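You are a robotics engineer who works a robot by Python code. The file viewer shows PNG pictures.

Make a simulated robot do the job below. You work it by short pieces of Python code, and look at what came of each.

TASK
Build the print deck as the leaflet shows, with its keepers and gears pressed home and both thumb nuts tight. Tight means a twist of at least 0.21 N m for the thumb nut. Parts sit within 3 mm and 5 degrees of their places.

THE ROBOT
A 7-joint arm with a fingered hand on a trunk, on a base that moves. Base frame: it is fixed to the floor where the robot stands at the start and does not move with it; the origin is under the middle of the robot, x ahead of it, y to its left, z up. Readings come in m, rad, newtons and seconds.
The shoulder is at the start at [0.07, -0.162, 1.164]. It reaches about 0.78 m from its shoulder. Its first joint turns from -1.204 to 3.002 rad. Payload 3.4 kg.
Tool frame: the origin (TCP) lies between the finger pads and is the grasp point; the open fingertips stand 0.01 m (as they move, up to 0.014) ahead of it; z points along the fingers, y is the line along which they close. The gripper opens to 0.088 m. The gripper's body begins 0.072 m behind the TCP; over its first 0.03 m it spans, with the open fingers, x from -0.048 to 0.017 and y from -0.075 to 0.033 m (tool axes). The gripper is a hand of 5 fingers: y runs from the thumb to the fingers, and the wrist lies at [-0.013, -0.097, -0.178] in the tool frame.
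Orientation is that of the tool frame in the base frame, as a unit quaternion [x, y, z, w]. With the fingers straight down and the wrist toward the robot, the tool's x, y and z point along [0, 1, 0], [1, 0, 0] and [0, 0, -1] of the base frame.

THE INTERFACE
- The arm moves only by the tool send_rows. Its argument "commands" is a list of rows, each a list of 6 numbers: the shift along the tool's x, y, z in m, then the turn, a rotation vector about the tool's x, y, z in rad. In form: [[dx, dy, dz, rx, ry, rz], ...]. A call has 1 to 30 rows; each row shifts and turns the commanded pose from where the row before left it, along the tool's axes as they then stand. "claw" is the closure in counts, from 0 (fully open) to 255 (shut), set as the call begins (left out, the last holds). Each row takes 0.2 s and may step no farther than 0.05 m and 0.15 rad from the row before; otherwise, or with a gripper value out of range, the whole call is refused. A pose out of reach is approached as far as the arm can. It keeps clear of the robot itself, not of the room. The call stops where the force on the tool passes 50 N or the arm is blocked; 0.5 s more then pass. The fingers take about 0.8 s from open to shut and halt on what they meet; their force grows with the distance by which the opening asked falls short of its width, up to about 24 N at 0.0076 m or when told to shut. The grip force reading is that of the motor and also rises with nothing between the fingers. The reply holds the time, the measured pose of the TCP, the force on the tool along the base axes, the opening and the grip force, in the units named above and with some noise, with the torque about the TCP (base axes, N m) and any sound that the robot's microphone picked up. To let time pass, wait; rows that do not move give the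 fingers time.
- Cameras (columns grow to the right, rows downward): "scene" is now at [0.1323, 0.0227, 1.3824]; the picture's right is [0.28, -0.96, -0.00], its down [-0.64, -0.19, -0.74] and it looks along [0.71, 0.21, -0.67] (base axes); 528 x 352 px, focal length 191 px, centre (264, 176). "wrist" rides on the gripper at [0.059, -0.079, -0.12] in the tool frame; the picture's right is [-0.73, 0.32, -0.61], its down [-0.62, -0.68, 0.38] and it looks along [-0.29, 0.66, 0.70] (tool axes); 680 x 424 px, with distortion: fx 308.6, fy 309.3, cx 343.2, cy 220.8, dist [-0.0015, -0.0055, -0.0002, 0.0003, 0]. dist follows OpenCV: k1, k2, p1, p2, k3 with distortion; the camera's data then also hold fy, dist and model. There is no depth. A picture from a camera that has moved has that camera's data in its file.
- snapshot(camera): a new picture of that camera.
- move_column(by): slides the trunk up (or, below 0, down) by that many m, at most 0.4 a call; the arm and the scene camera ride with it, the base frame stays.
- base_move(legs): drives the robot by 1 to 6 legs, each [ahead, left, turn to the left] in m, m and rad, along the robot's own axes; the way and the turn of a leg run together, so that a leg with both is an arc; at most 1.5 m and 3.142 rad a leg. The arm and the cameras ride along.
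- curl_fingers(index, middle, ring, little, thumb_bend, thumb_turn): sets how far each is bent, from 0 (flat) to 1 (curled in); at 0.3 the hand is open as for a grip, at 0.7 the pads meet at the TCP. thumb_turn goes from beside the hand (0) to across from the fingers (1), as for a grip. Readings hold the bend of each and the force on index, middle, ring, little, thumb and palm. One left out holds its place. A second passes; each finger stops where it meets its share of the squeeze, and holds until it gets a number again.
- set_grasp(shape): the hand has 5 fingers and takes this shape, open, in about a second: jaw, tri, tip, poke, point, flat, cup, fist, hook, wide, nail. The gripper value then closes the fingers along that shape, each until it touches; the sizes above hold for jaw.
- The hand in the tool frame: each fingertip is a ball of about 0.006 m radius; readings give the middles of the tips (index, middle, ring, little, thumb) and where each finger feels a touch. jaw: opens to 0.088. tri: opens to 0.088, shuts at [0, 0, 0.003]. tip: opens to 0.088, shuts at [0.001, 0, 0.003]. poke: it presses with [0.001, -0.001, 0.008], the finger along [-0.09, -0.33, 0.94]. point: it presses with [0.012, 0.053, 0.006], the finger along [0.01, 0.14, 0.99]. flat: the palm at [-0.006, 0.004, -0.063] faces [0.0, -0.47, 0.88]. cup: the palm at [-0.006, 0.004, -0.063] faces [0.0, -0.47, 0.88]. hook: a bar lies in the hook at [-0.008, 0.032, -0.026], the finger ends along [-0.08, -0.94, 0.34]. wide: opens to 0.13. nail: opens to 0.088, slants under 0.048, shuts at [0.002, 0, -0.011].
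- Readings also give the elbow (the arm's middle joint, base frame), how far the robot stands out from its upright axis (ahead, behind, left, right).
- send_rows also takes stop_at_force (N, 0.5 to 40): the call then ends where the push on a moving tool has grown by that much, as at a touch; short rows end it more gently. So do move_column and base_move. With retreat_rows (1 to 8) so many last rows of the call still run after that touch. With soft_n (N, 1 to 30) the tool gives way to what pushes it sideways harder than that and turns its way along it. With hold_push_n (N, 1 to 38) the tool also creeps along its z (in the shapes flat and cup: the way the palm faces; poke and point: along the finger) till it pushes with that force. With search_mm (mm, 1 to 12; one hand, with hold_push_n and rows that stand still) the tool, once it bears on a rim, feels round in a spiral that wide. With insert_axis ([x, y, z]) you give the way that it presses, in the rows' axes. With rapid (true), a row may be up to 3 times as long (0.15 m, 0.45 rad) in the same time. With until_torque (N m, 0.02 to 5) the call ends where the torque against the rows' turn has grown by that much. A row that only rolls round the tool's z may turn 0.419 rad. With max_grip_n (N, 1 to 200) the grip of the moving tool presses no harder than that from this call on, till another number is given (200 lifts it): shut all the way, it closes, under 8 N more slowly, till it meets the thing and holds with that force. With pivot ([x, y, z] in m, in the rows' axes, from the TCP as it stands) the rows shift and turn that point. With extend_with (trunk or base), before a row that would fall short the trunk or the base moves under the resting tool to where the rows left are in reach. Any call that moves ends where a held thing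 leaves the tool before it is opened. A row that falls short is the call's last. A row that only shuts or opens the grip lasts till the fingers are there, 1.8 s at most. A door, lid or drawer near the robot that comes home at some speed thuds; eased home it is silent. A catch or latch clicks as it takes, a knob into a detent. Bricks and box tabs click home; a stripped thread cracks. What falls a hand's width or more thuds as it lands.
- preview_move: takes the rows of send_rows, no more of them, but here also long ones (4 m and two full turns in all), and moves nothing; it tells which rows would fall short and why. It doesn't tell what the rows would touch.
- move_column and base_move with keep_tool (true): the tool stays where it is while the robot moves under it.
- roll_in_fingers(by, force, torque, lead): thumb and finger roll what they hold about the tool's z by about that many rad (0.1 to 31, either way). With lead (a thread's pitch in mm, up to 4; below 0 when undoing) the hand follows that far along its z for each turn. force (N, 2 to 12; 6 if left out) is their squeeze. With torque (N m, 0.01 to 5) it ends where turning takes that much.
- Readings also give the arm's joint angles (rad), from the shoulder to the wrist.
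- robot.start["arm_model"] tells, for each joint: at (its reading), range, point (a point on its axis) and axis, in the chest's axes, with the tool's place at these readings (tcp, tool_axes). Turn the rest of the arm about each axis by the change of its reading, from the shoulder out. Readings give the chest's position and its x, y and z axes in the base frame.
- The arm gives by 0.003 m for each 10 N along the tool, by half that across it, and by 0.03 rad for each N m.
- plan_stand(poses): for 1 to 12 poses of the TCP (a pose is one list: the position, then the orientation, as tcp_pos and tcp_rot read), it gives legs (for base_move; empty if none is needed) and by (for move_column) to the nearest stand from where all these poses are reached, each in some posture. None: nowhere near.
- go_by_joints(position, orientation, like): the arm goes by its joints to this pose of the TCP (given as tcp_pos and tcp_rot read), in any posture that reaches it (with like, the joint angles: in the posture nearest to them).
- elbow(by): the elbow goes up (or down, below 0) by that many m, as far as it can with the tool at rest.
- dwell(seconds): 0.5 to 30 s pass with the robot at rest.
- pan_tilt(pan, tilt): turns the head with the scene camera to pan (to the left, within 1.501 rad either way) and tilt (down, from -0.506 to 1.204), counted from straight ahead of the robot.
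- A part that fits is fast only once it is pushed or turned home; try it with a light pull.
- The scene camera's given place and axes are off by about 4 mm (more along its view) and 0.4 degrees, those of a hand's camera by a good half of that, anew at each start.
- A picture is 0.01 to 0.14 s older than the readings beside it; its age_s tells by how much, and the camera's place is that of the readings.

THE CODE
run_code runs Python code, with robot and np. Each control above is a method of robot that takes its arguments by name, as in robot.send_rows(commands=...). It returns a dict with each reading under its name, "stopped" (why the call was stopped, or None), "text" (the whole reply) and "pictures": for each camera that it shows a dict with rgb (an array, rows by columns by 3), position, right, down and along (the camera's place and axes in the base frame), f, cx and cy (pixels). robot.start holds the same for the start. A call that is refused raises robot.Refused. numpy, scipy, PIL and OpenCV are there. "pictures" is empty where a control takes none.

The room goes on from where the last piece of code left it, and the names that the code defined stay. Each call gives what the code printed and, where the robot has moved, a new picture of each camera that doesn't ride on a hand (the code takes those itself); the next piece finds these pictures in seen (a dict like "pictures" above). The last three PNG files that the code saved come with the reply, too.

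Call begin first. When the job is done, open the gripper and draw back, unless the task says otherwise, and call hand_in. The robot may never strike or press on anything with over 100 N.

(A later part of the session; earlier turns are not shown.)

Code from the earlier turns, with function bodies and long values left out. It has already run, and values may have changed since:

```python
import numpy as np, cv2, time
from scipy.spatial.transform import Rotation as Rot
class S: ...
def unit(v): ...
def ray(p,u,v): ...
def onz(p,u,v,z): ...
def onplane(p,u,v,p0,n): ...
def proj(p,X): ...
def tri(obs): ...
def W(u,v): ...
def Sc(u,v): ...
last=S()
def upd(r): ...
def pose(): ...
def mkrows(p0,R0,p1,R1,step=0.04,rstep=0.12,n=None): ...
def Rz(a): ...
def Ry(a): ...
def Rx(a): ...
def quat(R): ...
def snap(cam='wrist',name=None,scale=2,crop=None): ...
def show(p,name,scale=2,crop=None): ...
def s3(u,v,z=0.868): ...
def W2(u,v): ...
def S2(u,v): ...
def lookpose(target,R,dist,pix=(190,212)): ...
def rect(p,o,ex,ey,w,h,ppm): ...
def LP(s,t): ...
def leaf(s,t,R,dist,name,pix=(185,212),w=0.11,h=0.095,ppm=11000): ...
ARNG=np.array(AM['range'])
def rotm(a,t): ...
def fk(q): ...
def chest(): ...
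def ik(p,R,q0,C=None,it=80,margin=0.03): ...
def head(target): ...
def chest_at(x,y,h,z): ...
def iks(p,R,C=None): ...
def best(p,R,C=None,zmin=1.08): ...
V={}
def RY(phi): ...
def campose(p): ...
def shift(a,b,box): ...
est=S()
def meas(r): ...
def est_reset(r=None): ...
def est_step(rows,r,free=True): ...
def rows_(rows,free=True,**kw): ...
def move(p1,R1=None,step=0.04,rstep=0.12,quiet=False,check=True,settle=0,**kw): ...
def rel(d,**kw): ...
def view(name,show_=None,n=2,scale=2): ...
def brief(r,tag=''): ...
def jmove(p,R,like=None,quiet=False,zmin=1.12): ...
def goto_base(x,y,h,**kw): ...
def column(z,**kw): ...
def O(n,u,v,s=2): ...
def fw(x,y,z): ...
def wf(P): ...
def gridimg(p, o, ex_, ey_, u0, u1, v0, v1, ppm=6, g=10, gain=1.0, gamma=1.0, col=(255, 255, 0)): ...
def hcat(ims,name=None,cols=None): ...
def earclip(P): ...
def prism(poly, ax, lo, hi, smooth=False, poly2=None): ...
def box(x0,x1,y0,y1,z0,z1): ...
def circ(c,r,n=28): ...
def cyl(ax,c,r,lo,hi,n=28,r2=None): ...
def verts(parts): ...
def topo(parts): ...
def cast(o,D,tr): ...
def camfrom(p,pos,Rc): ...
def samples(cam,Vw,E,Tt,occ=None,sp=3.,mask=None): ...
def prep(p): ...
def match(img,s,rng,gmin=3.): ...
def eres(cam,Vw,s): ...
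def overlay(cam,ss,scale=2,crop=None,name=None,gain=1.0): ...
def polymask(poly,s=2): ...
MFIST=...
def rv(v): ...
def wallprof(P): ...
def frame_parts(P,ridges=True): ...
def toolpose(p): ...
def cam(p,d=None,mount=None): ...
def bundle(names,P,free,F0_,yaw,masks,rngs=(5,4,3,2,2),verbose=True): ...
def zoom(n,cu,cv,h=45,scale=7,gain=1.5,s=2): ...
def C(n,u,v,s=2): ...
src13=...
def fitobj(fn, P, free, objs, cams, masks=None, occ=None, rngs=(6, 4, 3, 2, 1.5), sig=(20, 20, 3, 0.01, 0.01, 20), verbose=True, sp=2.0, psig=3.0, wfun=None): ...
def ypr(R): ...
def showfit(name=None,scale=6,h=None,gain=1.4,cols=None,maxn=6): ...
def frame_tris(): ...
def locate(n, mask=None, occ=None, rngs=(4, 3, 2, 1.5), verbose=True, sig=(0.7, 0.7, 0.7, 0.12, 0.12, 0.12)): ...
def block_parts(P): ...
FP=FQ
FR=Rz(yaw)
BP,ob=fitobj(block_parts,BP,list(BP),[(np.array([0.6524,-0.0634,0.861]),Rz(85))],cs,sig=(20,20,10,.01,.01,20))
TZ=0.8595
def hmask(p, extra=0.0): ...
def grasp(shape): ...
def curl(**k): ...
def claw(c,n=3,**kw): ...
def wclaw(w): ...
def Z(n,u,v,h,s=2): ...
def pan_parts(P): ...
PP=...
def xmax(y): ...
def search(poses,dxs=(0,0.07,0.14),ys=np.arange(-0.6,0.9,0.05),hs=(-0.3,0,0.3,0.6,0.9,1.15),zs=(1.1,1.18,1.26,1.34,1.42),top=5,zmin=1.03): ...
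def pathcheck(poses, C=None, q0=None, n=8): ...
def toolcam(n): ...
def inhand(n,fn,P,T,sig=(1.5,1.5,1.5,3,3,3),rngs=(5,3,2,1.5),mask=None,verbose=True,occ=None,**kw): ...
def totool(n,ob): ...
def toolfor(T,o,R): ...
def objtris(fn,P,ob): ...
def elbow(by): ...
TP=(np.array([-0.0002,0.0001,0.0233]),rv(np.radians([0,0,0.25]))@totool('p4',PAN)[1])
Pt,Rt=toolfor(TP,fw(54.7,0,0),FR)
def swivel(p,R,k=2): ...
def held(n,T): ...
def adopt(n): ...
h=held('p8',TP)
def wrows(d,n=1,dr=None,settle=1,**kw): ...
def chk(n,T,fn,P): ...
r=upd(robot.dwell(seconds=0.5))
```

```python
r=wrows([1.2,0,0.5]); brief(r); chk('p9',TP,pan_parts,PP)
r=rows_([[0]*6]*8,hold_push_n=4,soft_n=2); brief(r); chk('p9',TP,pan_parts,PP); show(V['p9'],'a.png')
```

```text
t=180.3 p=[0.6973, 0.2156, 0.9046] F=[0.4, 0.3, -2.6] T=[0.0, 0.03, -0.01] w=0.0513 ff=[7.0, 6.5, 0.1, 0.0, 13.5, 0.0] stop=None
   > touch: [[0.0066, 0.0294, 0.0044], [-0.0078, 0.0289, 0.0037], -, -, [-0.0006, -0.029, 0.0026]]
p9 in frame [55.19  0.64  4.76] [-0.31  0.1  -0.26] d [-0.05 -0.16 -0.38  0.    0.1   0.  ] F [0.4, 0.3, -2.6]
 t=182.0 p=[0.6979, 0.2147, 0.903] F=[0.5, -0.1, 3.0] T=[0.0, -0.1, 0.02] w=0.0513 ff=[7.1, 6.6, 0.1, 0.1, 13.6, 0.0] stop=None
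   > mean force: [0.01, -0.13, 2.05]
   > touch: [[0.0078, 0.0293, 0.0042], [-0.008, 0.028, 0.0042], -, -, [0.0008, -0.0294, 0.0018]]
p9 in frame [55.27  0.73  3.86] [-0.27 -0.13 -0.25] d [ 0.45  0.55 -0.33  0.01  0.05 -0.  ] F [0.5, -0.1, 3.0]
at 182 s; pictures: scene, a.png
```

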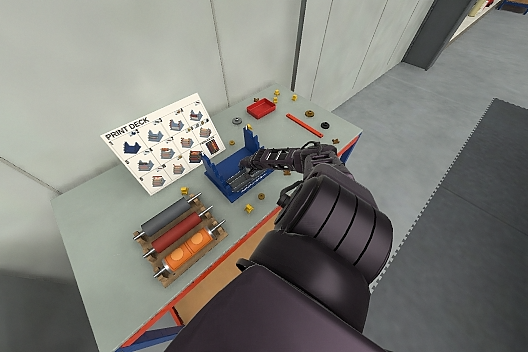

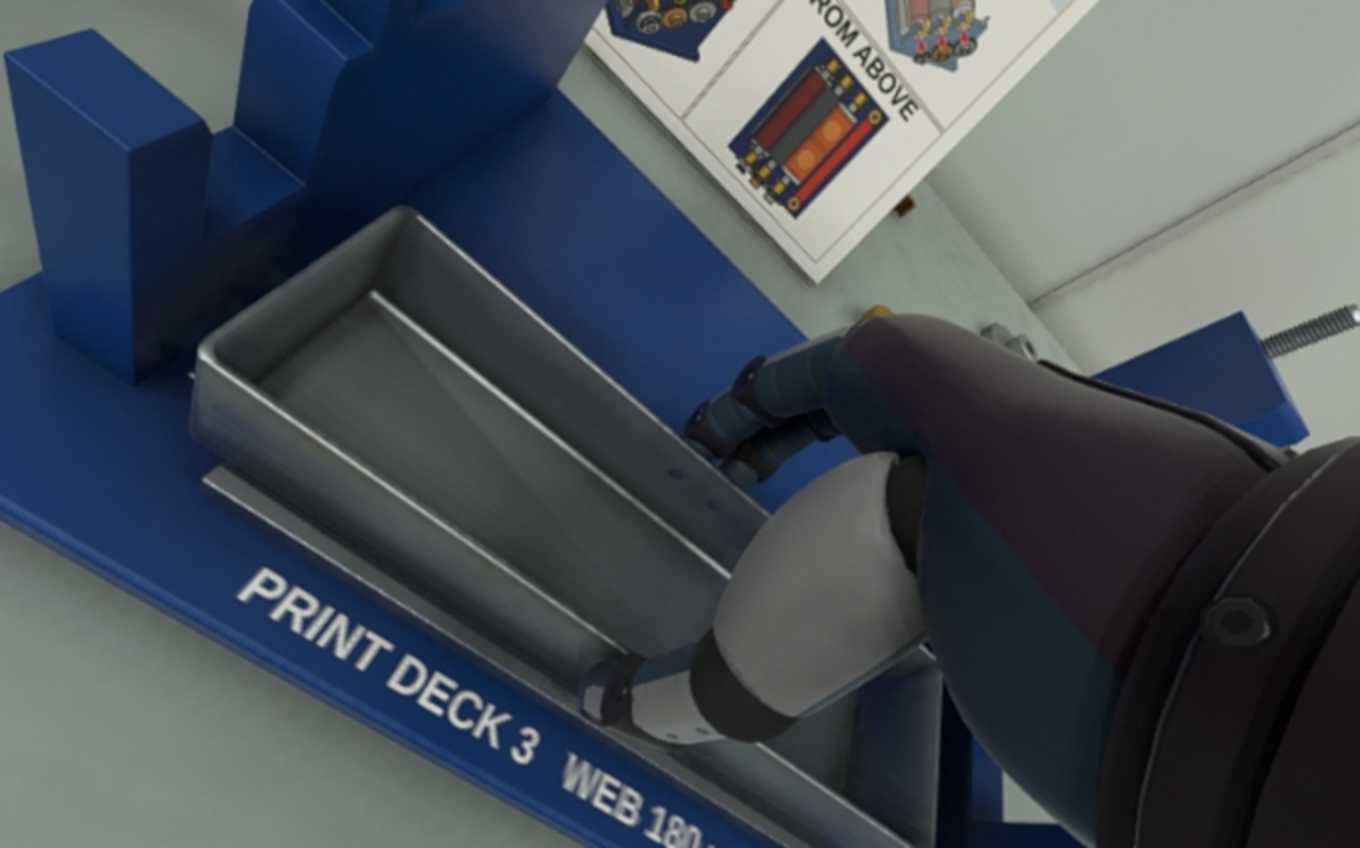

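```python
c=cam('p9')
for z in (0,4):
    _,ob=fitobj(pan_parts,PP,[],[(fw(55,0.5,z),FR)],[c],[hmask('p9')],occ=frame_tris(),sig=(1.5,1.5,3,2,2,2),rngs=(4,3,2,1.5)); print(wf(ob[0][0]),ypr(FR.T@ob[0][1]))
hcat([zoom('p5',260,370,60,5),zoom('p9',260,370,60,5)],'a.png')
```

```text
fit score 0.73 [(559, 0.38)] {}
[53.2656  0.1795  2.3909] [1.03 0.02 0.28]
 fit score 0.57 [(552, 0.6)] {}
[52.0414 -0.4464  4.1961] [2.39 2.87 0.91]
at 182 s; pictures: a.png
```

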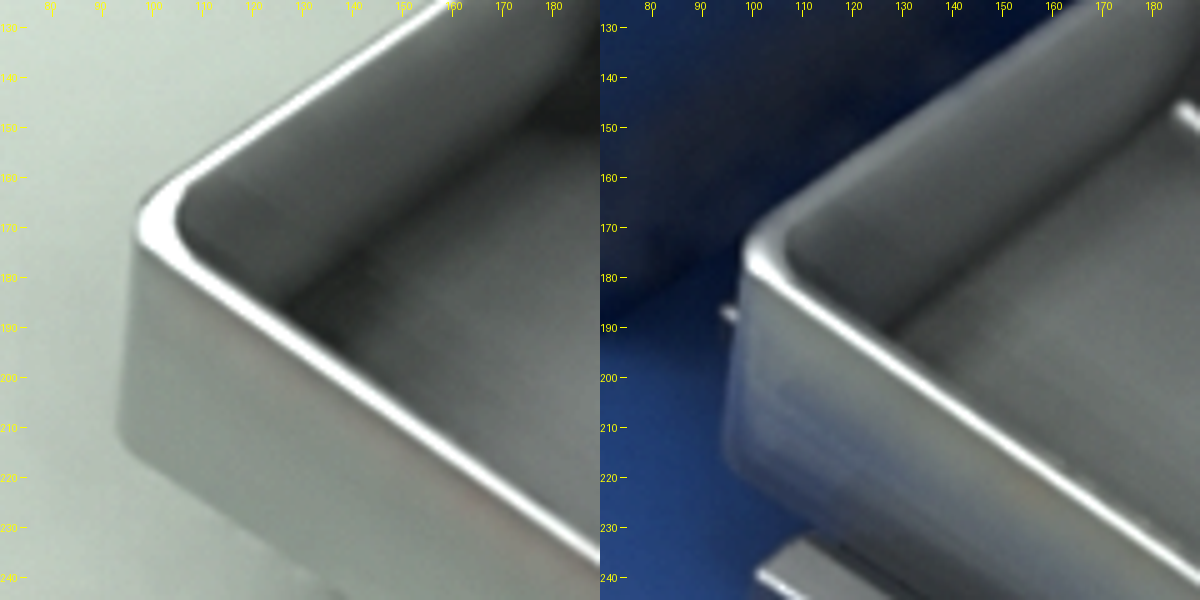

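```python
r=claw(40,4); brief(r)
wrows([0,0,30],n=2); view('p10')
wrows([0,0,90],n=3); 
move([0.72,0.10,1.08],RY(15),quiet=True); view('p11','b.png')
cs=[locate(n,hmask(n),occ=objtris(pan_parts,PP,(fw(54.7,0,0),FR))) for n in ('p10','p11')]
_,ob=fitobj(pan_parts,PP,[],[(fw(54.7,0,1),FR)],cs,[hmask('p10'),hmask('p11')],occ=frame_tris(),sig=(1.5,1.5,3,2,2,2),rngs=(4,3,2,1.5)); print(wf(ob[0][0]),ypr(FR.T@ob[0][1])); showfit('a.png')
```

```text
t=184.2 p=[0.6995, 0.2152, 0.9031] F=[-1.0, -0.5, 0.3] T=[-0.01, -0.03, -0.01] w=0.0758 ff=[0.0, 0.1, 0.0, 0.0, 0.1, 0.1] stop=None
   > mean force: [-0.01, 0.12, 0.01]
 locate p10 [ 0.21  0.57 -0.27 -0.02  0.04  0.02] n 709 med 0.19
 locate p11 [-0.01  0.1   0.07  0.09 -0.09  0.08] n 831 med 0.18
 fit score 0.76 [(540, 0.45), (535, 0.26)] {}
[54.3886  0.553   1.9685] [-0.78  0.55 -0.48]
at 188 s; pictures: scene, b.png, a.png
```

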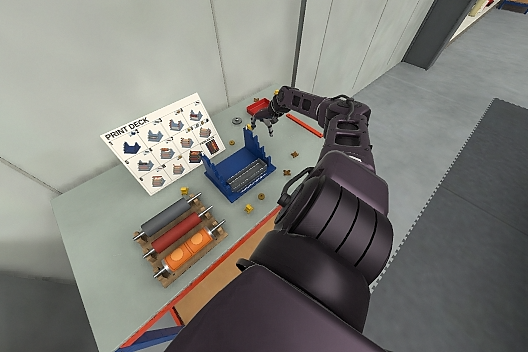

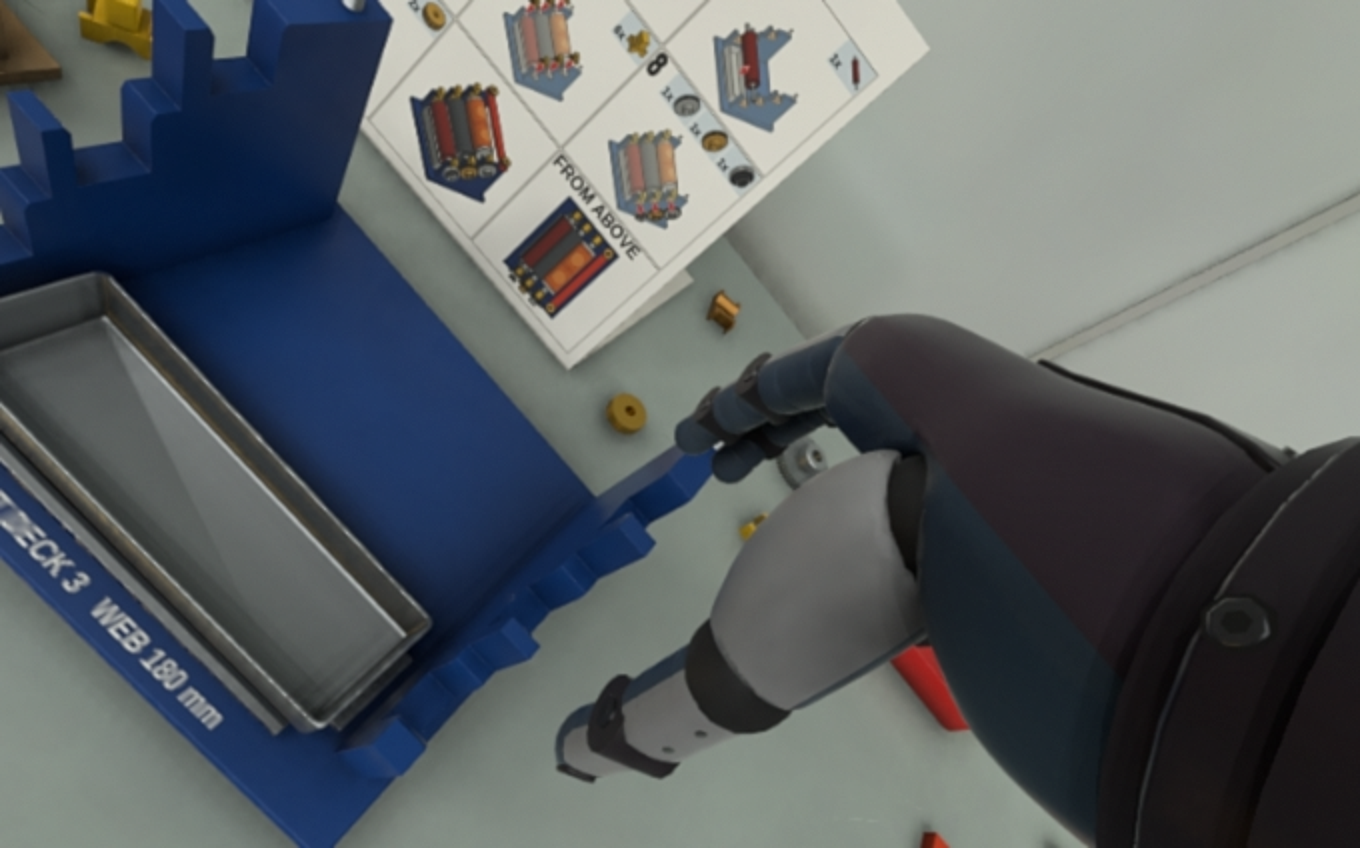

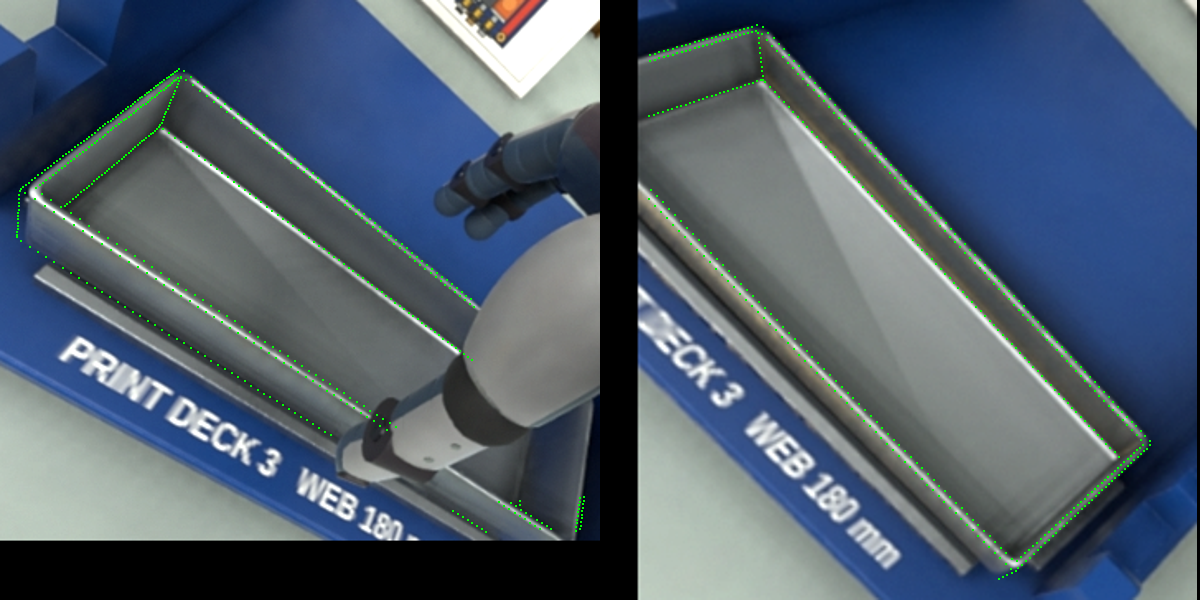

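```python
move([0.64,0.14,1.05],Ry(-20)@RY(0),quiet=True)
move([0.63,0.14,0.95],Ry(-20)@RY(0),settle=1); view('p12')
c=locate('p12',hmask('p12'),occ=objtris(pan_parts,PP,(fw(54.7,0,0),FR)))
I1=gridimg(c,fw(25.7,0,0),-FR[:,1],[0,0,1],-115,115,-15,60,6,gain=1.5)
move([0.63,0.07,0.95],Ry(-20)@RY(10),settle=1); view('p13')
c=locate('p13',hmask('p13'),occ=objtris(pan_parts,PP,(fw(54.7,0,0),FR)))
I2=gridimg(c,fw(25.7,0,0),-FR[:,1],[0,0,1],-115,115,-15,60,6,gain=1.5)
hcat([I1,I2],'a.png',1)
```

```text
t=191.9 p=[0.6314, 0.1394, 0.9494] F=[-0.5, 0.1, 0.2] T=[0.01, -0.05, -0.03] w=0.0758 ff=[0.0, 0.0, 0.0, 0.0, 0.0, 0.0] stop=None
   err mm [ 1.4 -0.6 -0.6] deg [0.02 0.54 0.33] q [-0.489, 0.939, 0.024, 1.306, 1.052, 0.024, 0.026]
 locate p12 [ 0.06  0.23 -0.07 -0.03 -0.05 -0.02] n 692 med 0.16
 t=192.9 p=[0.6312, 0.0701, 0.9484] F=[-0.3, -0.3, -0.3] T=[0.0, -0.05, 0.0] w=0.0758 ff=[0.0, 0.0, 0.0, 0.0, 0.0, 0.0] stop=None
   err mm [ 1.2  0.1 -1.6] deg [-0.16 -0.03  0.18] q [-0.12, 1.19, -0.764, 0.85, 0.752, 0.536, 0.661]
 locate p13 [ 0.05 -0.12 -0.2  -0.13 -0.02  0.06] n 742 med 0.17
at 193 s; pictures: scene, a.png
```

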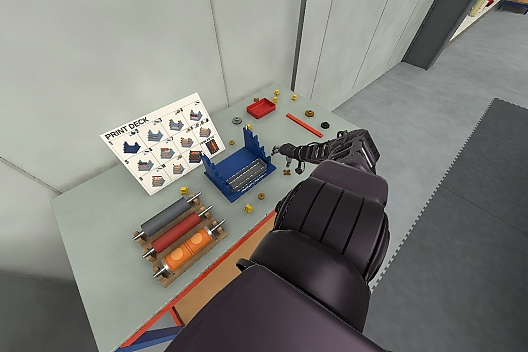

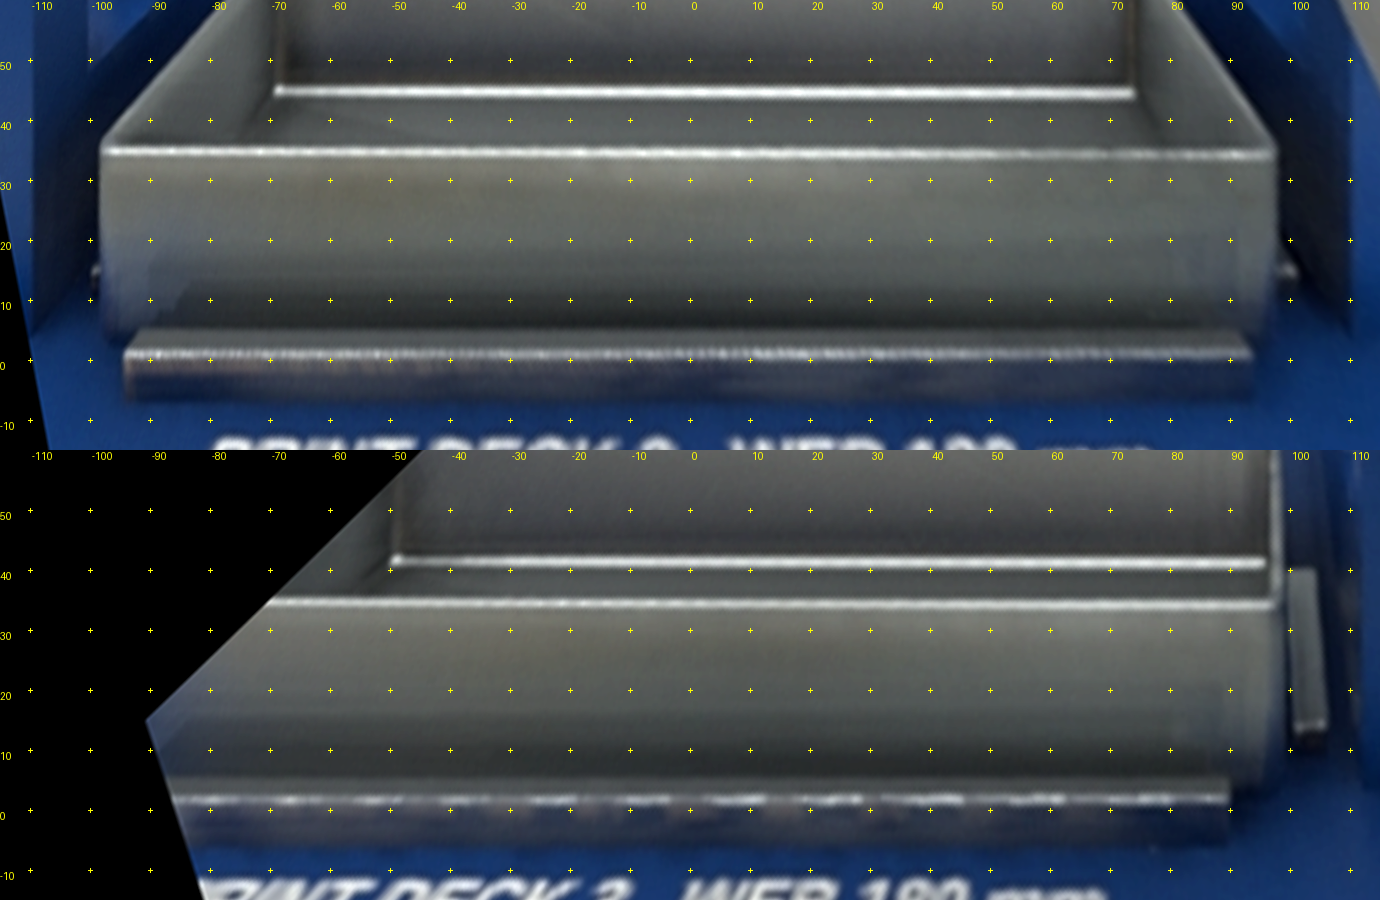

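```python
move([0.63,0.12,1.14],RY(10),quiet=True)
slots=[(fw(FP['c1'],-120,46),RY(91.7)),(fw(FP['c3'],-120,115),RY(91.7)),(fw(FP['c1'],120,46),RY(91.7)),(fw(FP['c3'],120,115),RY(91.7)),(fw(100,0,210),RY(91.7))]
print(search(slots,dxs=(0.01,0.07)))
cs=[cam('b1'),cam('b2')]
for yw in (-50,-30,-10,10,30,50,70,90,110):
    _,ob=fitobj(block_parts,BP,[],[(Z('b2',147,550,.006)*[1,1,0]+[0,0,TZ],Rz(yw))],cs,sig=(20,20,1,.01,.01,20),verbose=False); print(yw,fitobj.score,ob[0][0],ypr(ob[0][1]))
```

```text
[(0.75, 0.213, 0.15, 0.9, 1.42), (0.72, 0.214, 0.1, 0.9, 1.42), (0.68, 0.217, 0.0, 1.15, 1.34), (0.67, 0.214, 0.1, 0.6, 1.34), (0.66, 0.215, 0.05, 0.9, 1.34)]
-50 0.4204322200392927 [0.5962 0.052  0.8593] [  0.     0.   -40.68]
-30 0.319672131147541 [0.5963 0.0512 0.8587] [  0.    -0.   -25.77]
-10 0.41140529531568226 [0.5955 0.0516 0.8601] [ -0.   0. -19.]
10 0.27765726681127983 [0.5952 0.052  0.8594] [-0.    0.   12.91]
30 0.32803180914512925 [0.5945 0.0518 0.8598] [ 0.  -0.  36.4]
50 0.689922480620155 [0.5954 0.0514 0.8608] [-0.    0.   49.31]
70 0.35232067510548526 [0.5954 0.0514 0.8595] [ 0.   -0.   63.13]
90 0.2875816993464052 [0.5957 0.0522 0.8592] [ 0.    0.   90.11]
110 0.28112449799196787 [0.596  0.0521 0.8593] [ -0.     0.   114.82]
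at 195 s; pictures: scene
```

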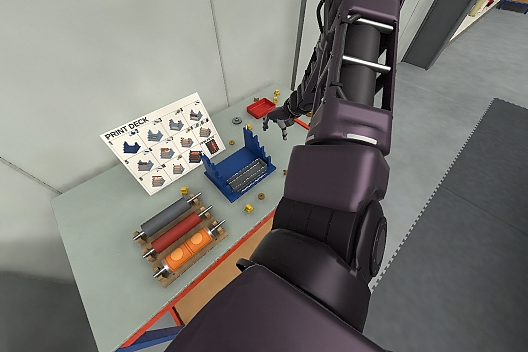

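```python
src17=r'''
def qmargin(q): 
    m=np.minimum(q-ARNG[:,0],ARNG[:,1]-q); m[3]=min(m[3]+0.15,q[3]-0.35); return m.min()
def follow(poses,C,q,n=5):
    q=np.array(q,float); mm=qmargin(q); c,CR=C
    for (p0,R0),(p1,R1) in zip(poses[:-1],poses[1:]):
        w=Rot.from_matrix(R1@R0.T).as_rotvec(); k=max(2,int(max(np.linalg.norm(np.array(p1)-p0)/0.05,np.linalg.norm(w)/0.2)))
        for s in np.linspace(0,1,k+1)[1:]:
            q,e=ik(np.array(p0)*(1-s)+np.array(p1)*s,rv(w*s)@R0,q,C,it=15)
            if e>1e-3: return -1,q
            mm=min(mm,qmargin(q),(CR@fk(q)[2][3]+c)[2]*5-5.1)
    return mm,q
def startposture(poses,C=None,near=None,k=14):
    C=C or chest(); q,el,m=iks(*poses[0],C); ok=(m>0.08)&(el[:,2]>1.05)&(q[:,2]<1.0)&(q[:,0]>-0.9); q=q[ok]
    if len(q)==0: return None,-1
    q=q[np.linspace(0,len(q)-1,min(k,len(q))).astype(int)]; sc=np.array([follow(poses,C,a)[0] for a in q])
    s2=np.minimum(sc,0.5)-(0 if near is None else 0.02*np.abs(q-near).sum(1))
    i=np.argmax(s2); return q[i],round(float(sc[i]),2)
def reach(poses,safe=1.13,force=False):
    # go to poses[0] in a posture from which the further poses can be followed
    cur=np.array(last.r['joint angles']); m,_=follow([(est.p,est.R)]+list(poses),chest(),cur)
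    if m>0.2 and not force:
        try: return move(*poses[0],quiet=True)
        except RuntimeError as e:
            if 'reachable' not in str(e): raise
    q,m2=startposture(poses,near=cur); print('reach: straight',round(m,2),'joint',m2,None if q is None else q.round(2))
    if q is None or m2<=0: raise RuntimeError('no posture')
    assert est.p[2]>=safe-0.005 and poses[0][0][2]>=safe-0.005, 'too low for a joint move'
    return jmove(*poses[0],like=q,quiet=True)
def up(p,z): return np.array([p[0],p[1],z])
'''
open('h17.py','w').write(src17); exec(src17)
BLK={'A':(np.array([0.5954,0.0514,TZ]),49.3),'B':(np.array([0.6524,-0.0633,TZ]),82.9)}
t=time.time()
for st in [(0.213,0.15,0.9,1.42),(0.214,0.1,0.6,1.36),(0.214,0.1,0.9,1.36),(0.214,0.05,0.9,1.34),(0.15,0.1,0.9,1.34)]:
    C_=chest_at(*st); out=[]
    for k,(p,yw) in BLK.items():
        for ph in (yw+90,yw-90): out.append(startposture([(up(p,1.13),RY(ph)),(up(p,0.87),RY(ph))],C_)[1])
    for p,R in slots[:4]: out.append(startposture([(up(p,1.13),R),(p,R)],C_)[1])
    print(st,out,time.time()-t)
```

```text
(0.213, 0.15, 0.9, 1.42) [0.53, -1, 0.27, 0.19, 0.55, 0.64, 0.72, 0.69] 1.0879108905792236
(0.214, 0.1, 0.6, 1.36) [0.12, -1, -1.0, -1, 0.46, 0.46, 0.57, 0.6] 1.9760956764221191
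(0.214, 0.1, 0.9, 1.36) [0.43, -1, 0.27, -1, 0.56, 0.64, 0.63, 0.58] 3.409639835357666
(0.214, 0.05, 0.9, 1.34) [0.4, -1, 0.21, -1, 0.56, 0.56, 0.51, 0.63] 4.774429082870483
(0.15, 0.1, 0.9, 1.34) [0.42, -1, -1.0, 0.17, 0.62, 0.32, 0.61, 0.51] 6.191737174987793
at 195 s; pictures: none, as the robot has not moved
```

```python
goto_base(0.213,0.15,0.9)
grasp('jaw'); claw(wclaw(0.044))
def hover(p,ph,h=0.05,off=(0.02,0.012)): R=RY(ph); return np.array(p)-R@np.array([off[0],off[1],h]),R
p,yw=BLK['A']; ph=yw+90; H=hover(p,ph)
reach([(up(H[0],1.13),H[1]),H,(up(p,0.87),H[1])]); move(*H,settle=1); view('A1','a.png')
c=locate('A1',hmask('A1')); _,ob=fitobj(block_parts,BP,[],[(p,Rz(yw))],[c],[hmask('A1')],sig=(20,20,.3,.01,.01,20)); print(ob[0][0],ypr(ob[0][1]))
```

```text
base [0.2148, 0.1503, 0.901] [0.8527, 0.0793, 1.1405] None
reach: straight 0.19 joint 0.49 [-0.    2.08 -1.12  2.06 -0.24  0.71  0.63]
 t=206.5 p=[0.619, 0.0584, 0.9098] F=[0.6, 0.2, 0.6] T=[0.01, 0.0, 0.01] w=0.044 ff=[0.1, 0.0, 0.1, 0.1, 0.0, 0.1] stop=None
   err mm [ 1.5 -0.3  0.3] deg [ 0.06  0.15 -0.01] q [-0.141, 1.339, -0.955, 1.449, -0.691, 0.703, 0.771]
 locate A1 [ 0.   -0.41 -0.41 -0.01  0.01 -0.01] n 121 med 0.26
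 fit score 0.7 [(256, 0.44)] {}
[0.595  0.0523 0.8596] [-0.   -0.   48.73]
at 207 s; pictures: scene, a.png
```

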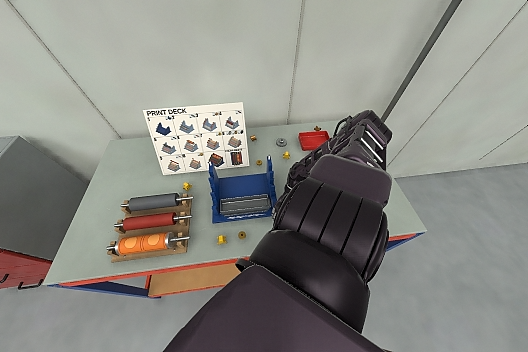

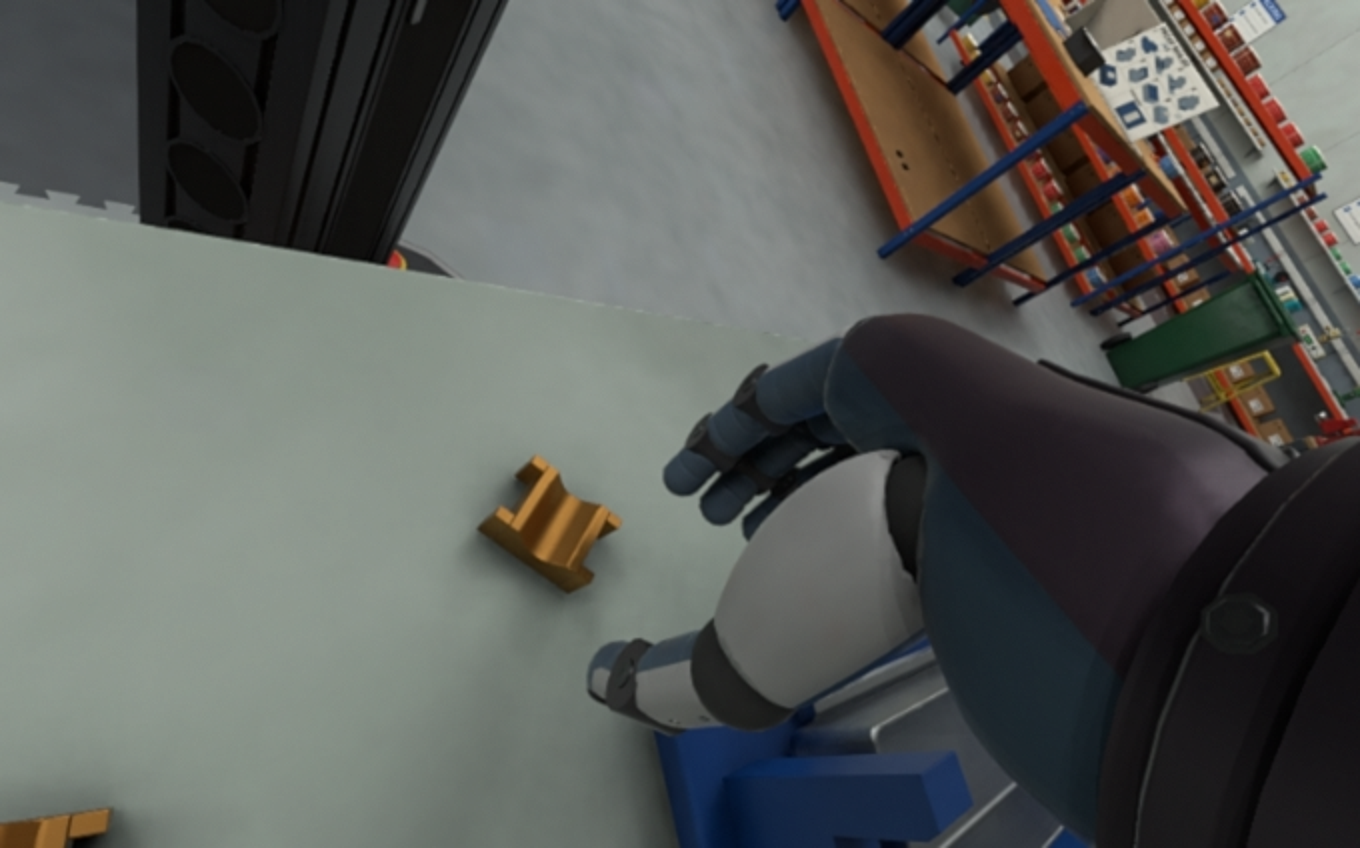

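```python
OA=ob[0]; ph=ypr(OA[1])[2]+90; R=RY(ph); g=OA[0]+R@np.array([0.0015,0,0])
move(up(g,TZ+0.03),R,step=0.02,settle=1,quiet=True)
r=move(up(g,TZ+0.005),R,step=0.003,stop_at_force=2.5); print(r['fingertips'])
view('A2'); _,ob=fitobj(block_parts,BP,[],[OA],[cam('A2')],[hmask('A2')],sig=(5,5,5,.01,.01,5)); print(ob[0][0],ypr(ob[0][1]),totool('A2',ob[0])[0]*1000); showfit('a.png')
```

```text
t=209.7 p=[0.5929, 0.0509, 0.8706] F=[0.9, 0.1, 1.2] T=[-0.01, -0.01, -0.04] w=0.044 ff=[0.7, 0.5, 0.1, 0.0, 0.2, 0.0] stop=stopped in row 9: the force on the tool changed by as much as was asked; the commanded pose now lies on the row's line, as far along as the tool got
   > touch: [[0.0079, 0.0291, 0.0097], [-0.0063, 0.0271, 0.0105], -, -, -]
   > stopped in row 9: the force on the tool changed by as much as was asked; the commanded pose now lies on the row's line, as far along as the tool got
   err mm [-1.1 -0.2  6.1] deg [-0.05  0.1   0.04] q [-0.168, 1.223, -0.97, 1.354, -0.695, 0.67, 0.705]
[[0.0054, 0.0279, 0.0039], [-0.0086, 0.0282, 0.003], [-0.0235, 0.0296, -0.0007], [-0.0358, 0.0301, -0.0098], [0.0, -0.0291, 0.0033]]
 fit score 0.63 [(269, 0.48)] {}
[0.5952 0.054  0.8587] [-0.    0.   49.12] [-3.6414  0.7316 11.5951]
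at 210 s; pictures: scene, a.png
```

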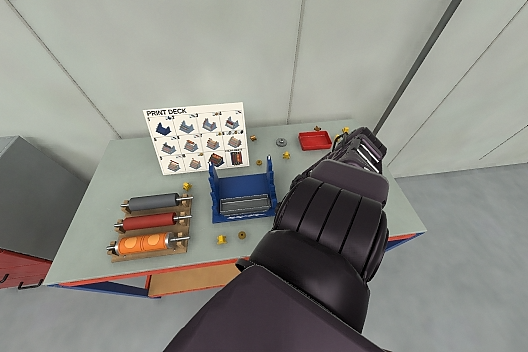

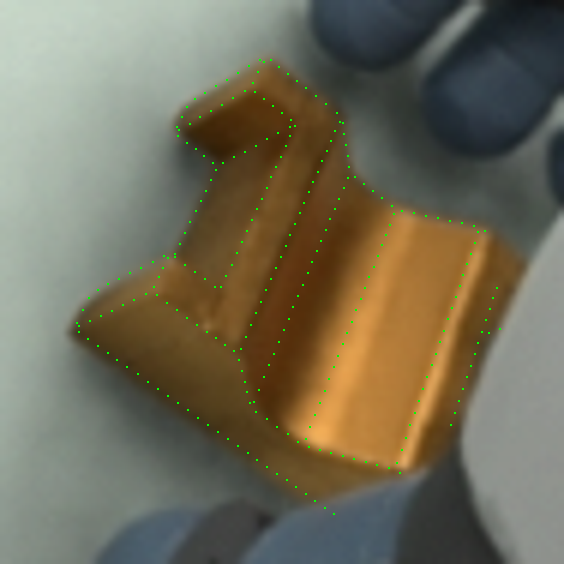

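```python
d=est.R@np.array([-1.5,0.5,0])+[0,0,1.0]; wrows(d); view('A3')
r=claw(255,4,max_grip_n=10); brief(r); print(r['fingertips']); view('A4')
r=wrows([0,0,30],n=3); brief(r); print(r['fingertips']); view('A5')
hcat([zoom(n,650,560,55,6) for n in ('A3','A5')],'a.png')
```

```text
t=212.5 p=[0.5941, 0.0526, 0.8705] F=[0.0, -0.7, 0.3] T=[-0.02, -0.03, -0.04] w=0.0173 ff=[6.0, 2.9, 0.0, 0.0, 8.8, 0.0] stop=None
   > mean force: [0.11, -0.13, 0.41]
   > touch: [[0.0045, 0.0115, 0.0036], [-0.0091, 0.0108, 0.003], -, -, [0.0001, -0.0131, 0.004]]
[[0.0051, 0.0139, 0.004], [-0.0084, 0.0147, 0.0024], [-0.0229, 0.0078, 0.0008], [-0.0356, 0.0103, -0.0098], [0.0004, -0.0165, 0.0017]]
 t=213.8 p=[0.5948, 0.0518, 0.9005] F=[-0.3, -0.2, -0.6] T=[-0.02, -0.02, 0.02] w=0.015 ff=[4.7, 1.9, 0.0, 0.0, 8.6, 0.1] stop=None
   > touch: [[0.0044, 0.0073, 0.0041], [-0.0099, 0.0088, 0.0026], -, -, [-0.0036, -0.0138, 0.008]]
[[0.0045, 0.0124, 0.003], [-0.0096, 0.0132, 0.0021], [-0.0237, 0.0064, 0.0019], [-0.0362, 0.0075, -0.0098], [-0.0001, -0.0135, 0.0025]]
at 214 s; pictures: scene, a.png
```

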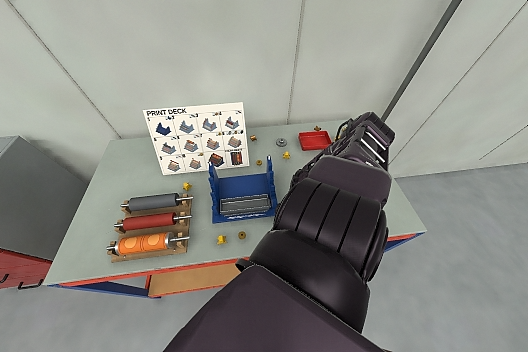

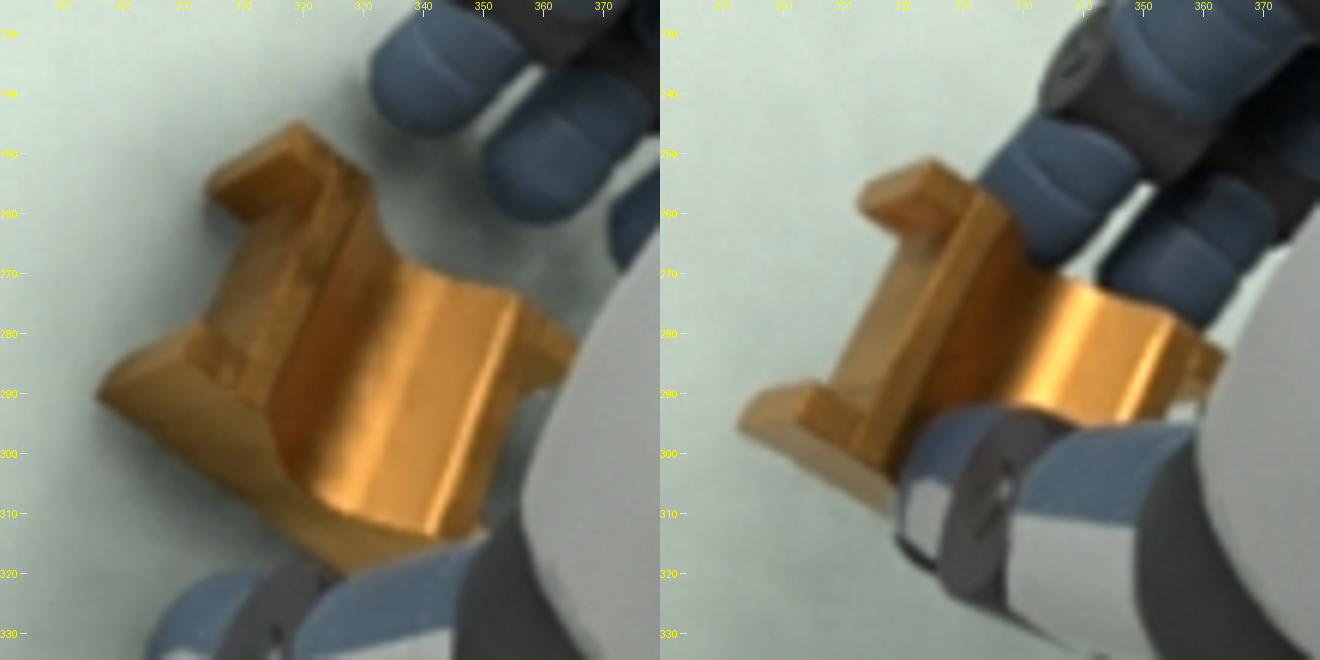

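```python
r=wrows([0,0,-20],n=2,settle=0); r=wrows([0,0,-12],n=8,settle=0,stop_at_force=2); brief(r)
r=claw(wclaw(0.030),3); r=claw(wclaw(0.044),3); brief(r)
wrows([0,0,12],n=1); view('A6')
T0_=totool('A6',OA); print(T0_[0])
show(V['A6'],'a.png')
```

```text
t=216.2 p=[0.5946, 0.053, 0.8761] F=[0.1, -0.3, -0.4] T=[0.02, -0.01, -0.01] w=0.0124 ff=[4.8, 2.8, 0.0, 0.0, 10.2, 0.1] stop=stopped in row 5: the force on the tool changed by as much as was asked; the commanded pose now lies on the row's line, as far along as the tool got
   > touch: [[0.0048, 0.0083, 0.0042], [-0.0087, 0.0081, 0.0041], -, -, [-0.0033, -0.0132, 0.0079]]
   > stopped in row 5: the force on the tool changed by as much as was asked; the commanded pose now lies on the row's line, as far along as the tool got
 t=218.7 p=[0.5939, 0.0511, 0.8763] F=[-0.6, -0.5, 0.6] T=[-0.01, 0.01, 0.0] w=0.0434 ff=[0.1, 0.0, 0.1, 0.0, 0.0, 0.0] stop=None
   > mean force: [-0.03, -0.03, 0.06]
[ 0.0009 -0.0006  0.0287]
at 219 s; pictures: scene, a.png
```

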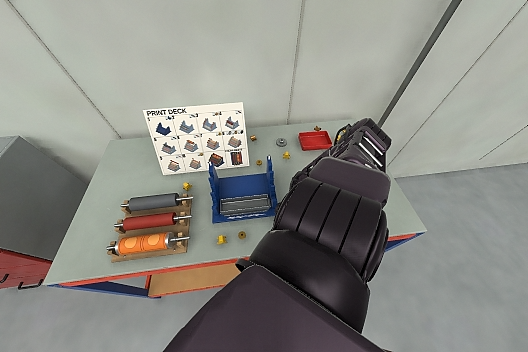

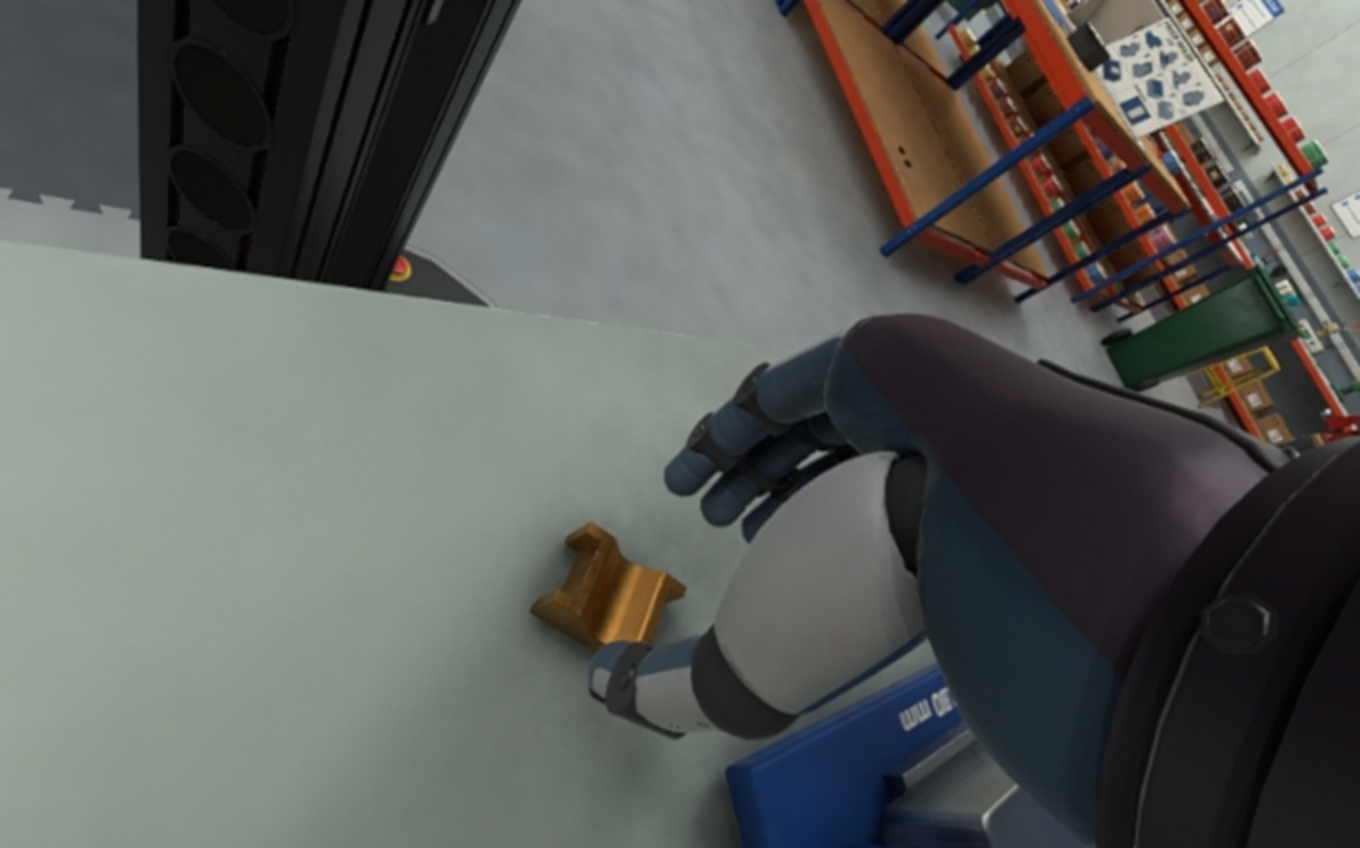

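```python
src13=src13.replace("wfun=None):","wfun=None,pair=False):").replace("for c,m in zip(cams,masks):\n                s=samples","for c,m in (list(zip(cams,masks))[k:k+1] if pair else zip(cams,masks)):\n                s=samples")
open('h13.py','w').write(src13); exec(src13)
ns=['A1','A2','A3','b1','b3','b2']; obs=[OA,(np.array([0.5952,0.054,0.8595]),OA[1]),(np.array([0.5952,0.053,0.8595]),OA[1]),(BLK['B'][0],Rz(82.9)),(BLK['B'][0],Rz(82.9)),(BLK['A'][0],Rz(49.3))]
BQ,ob=fitobj(block_parts,BP,list(BP),obs,[cam(n) for n in ns],[hmask(n) if n[0]=='A' else MFIST for n in ns],sig=(1.5,1.5,.8,.2,.2,2),pair=True,rngs=(4,4,3,2,2,1.5))
for a in ob: print(a[0],ypr(a[1]))
showfit('a.png',scale=8,gain=1.5)
```

```text
fit score 0.81 [(255, 0.28), (265, 0.3), (286, 0.3), (248, 0.15), (279, 0.19), (253, 0.29)] {'a': 11.96, 'b': 11.98, 'h': 13.58, 'g1': 8.46, 'g0': 3.55, 'gz': 8.5, 'fa': 17.07, 'fb': 8.58}
[0.5954 0.0516 0.8595] [-0.01 -0.02 49.14]
[0.596  0.0523 0.8604] [-0.01 -0.05 49.47]
[0.5961 0.0517 0.8598] [-0.01 -0.04 49.42]
[ 0.652  -0.063   0.8592] [-0.05  0.   82.76]
[ 0.6521 -0.0634  0.8593] [-0.03  0.   82.92]
[0.5954 0.0513 0.8589] [-0.01 -0.01 49.28]
at 219 s; pictures: a.png
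```

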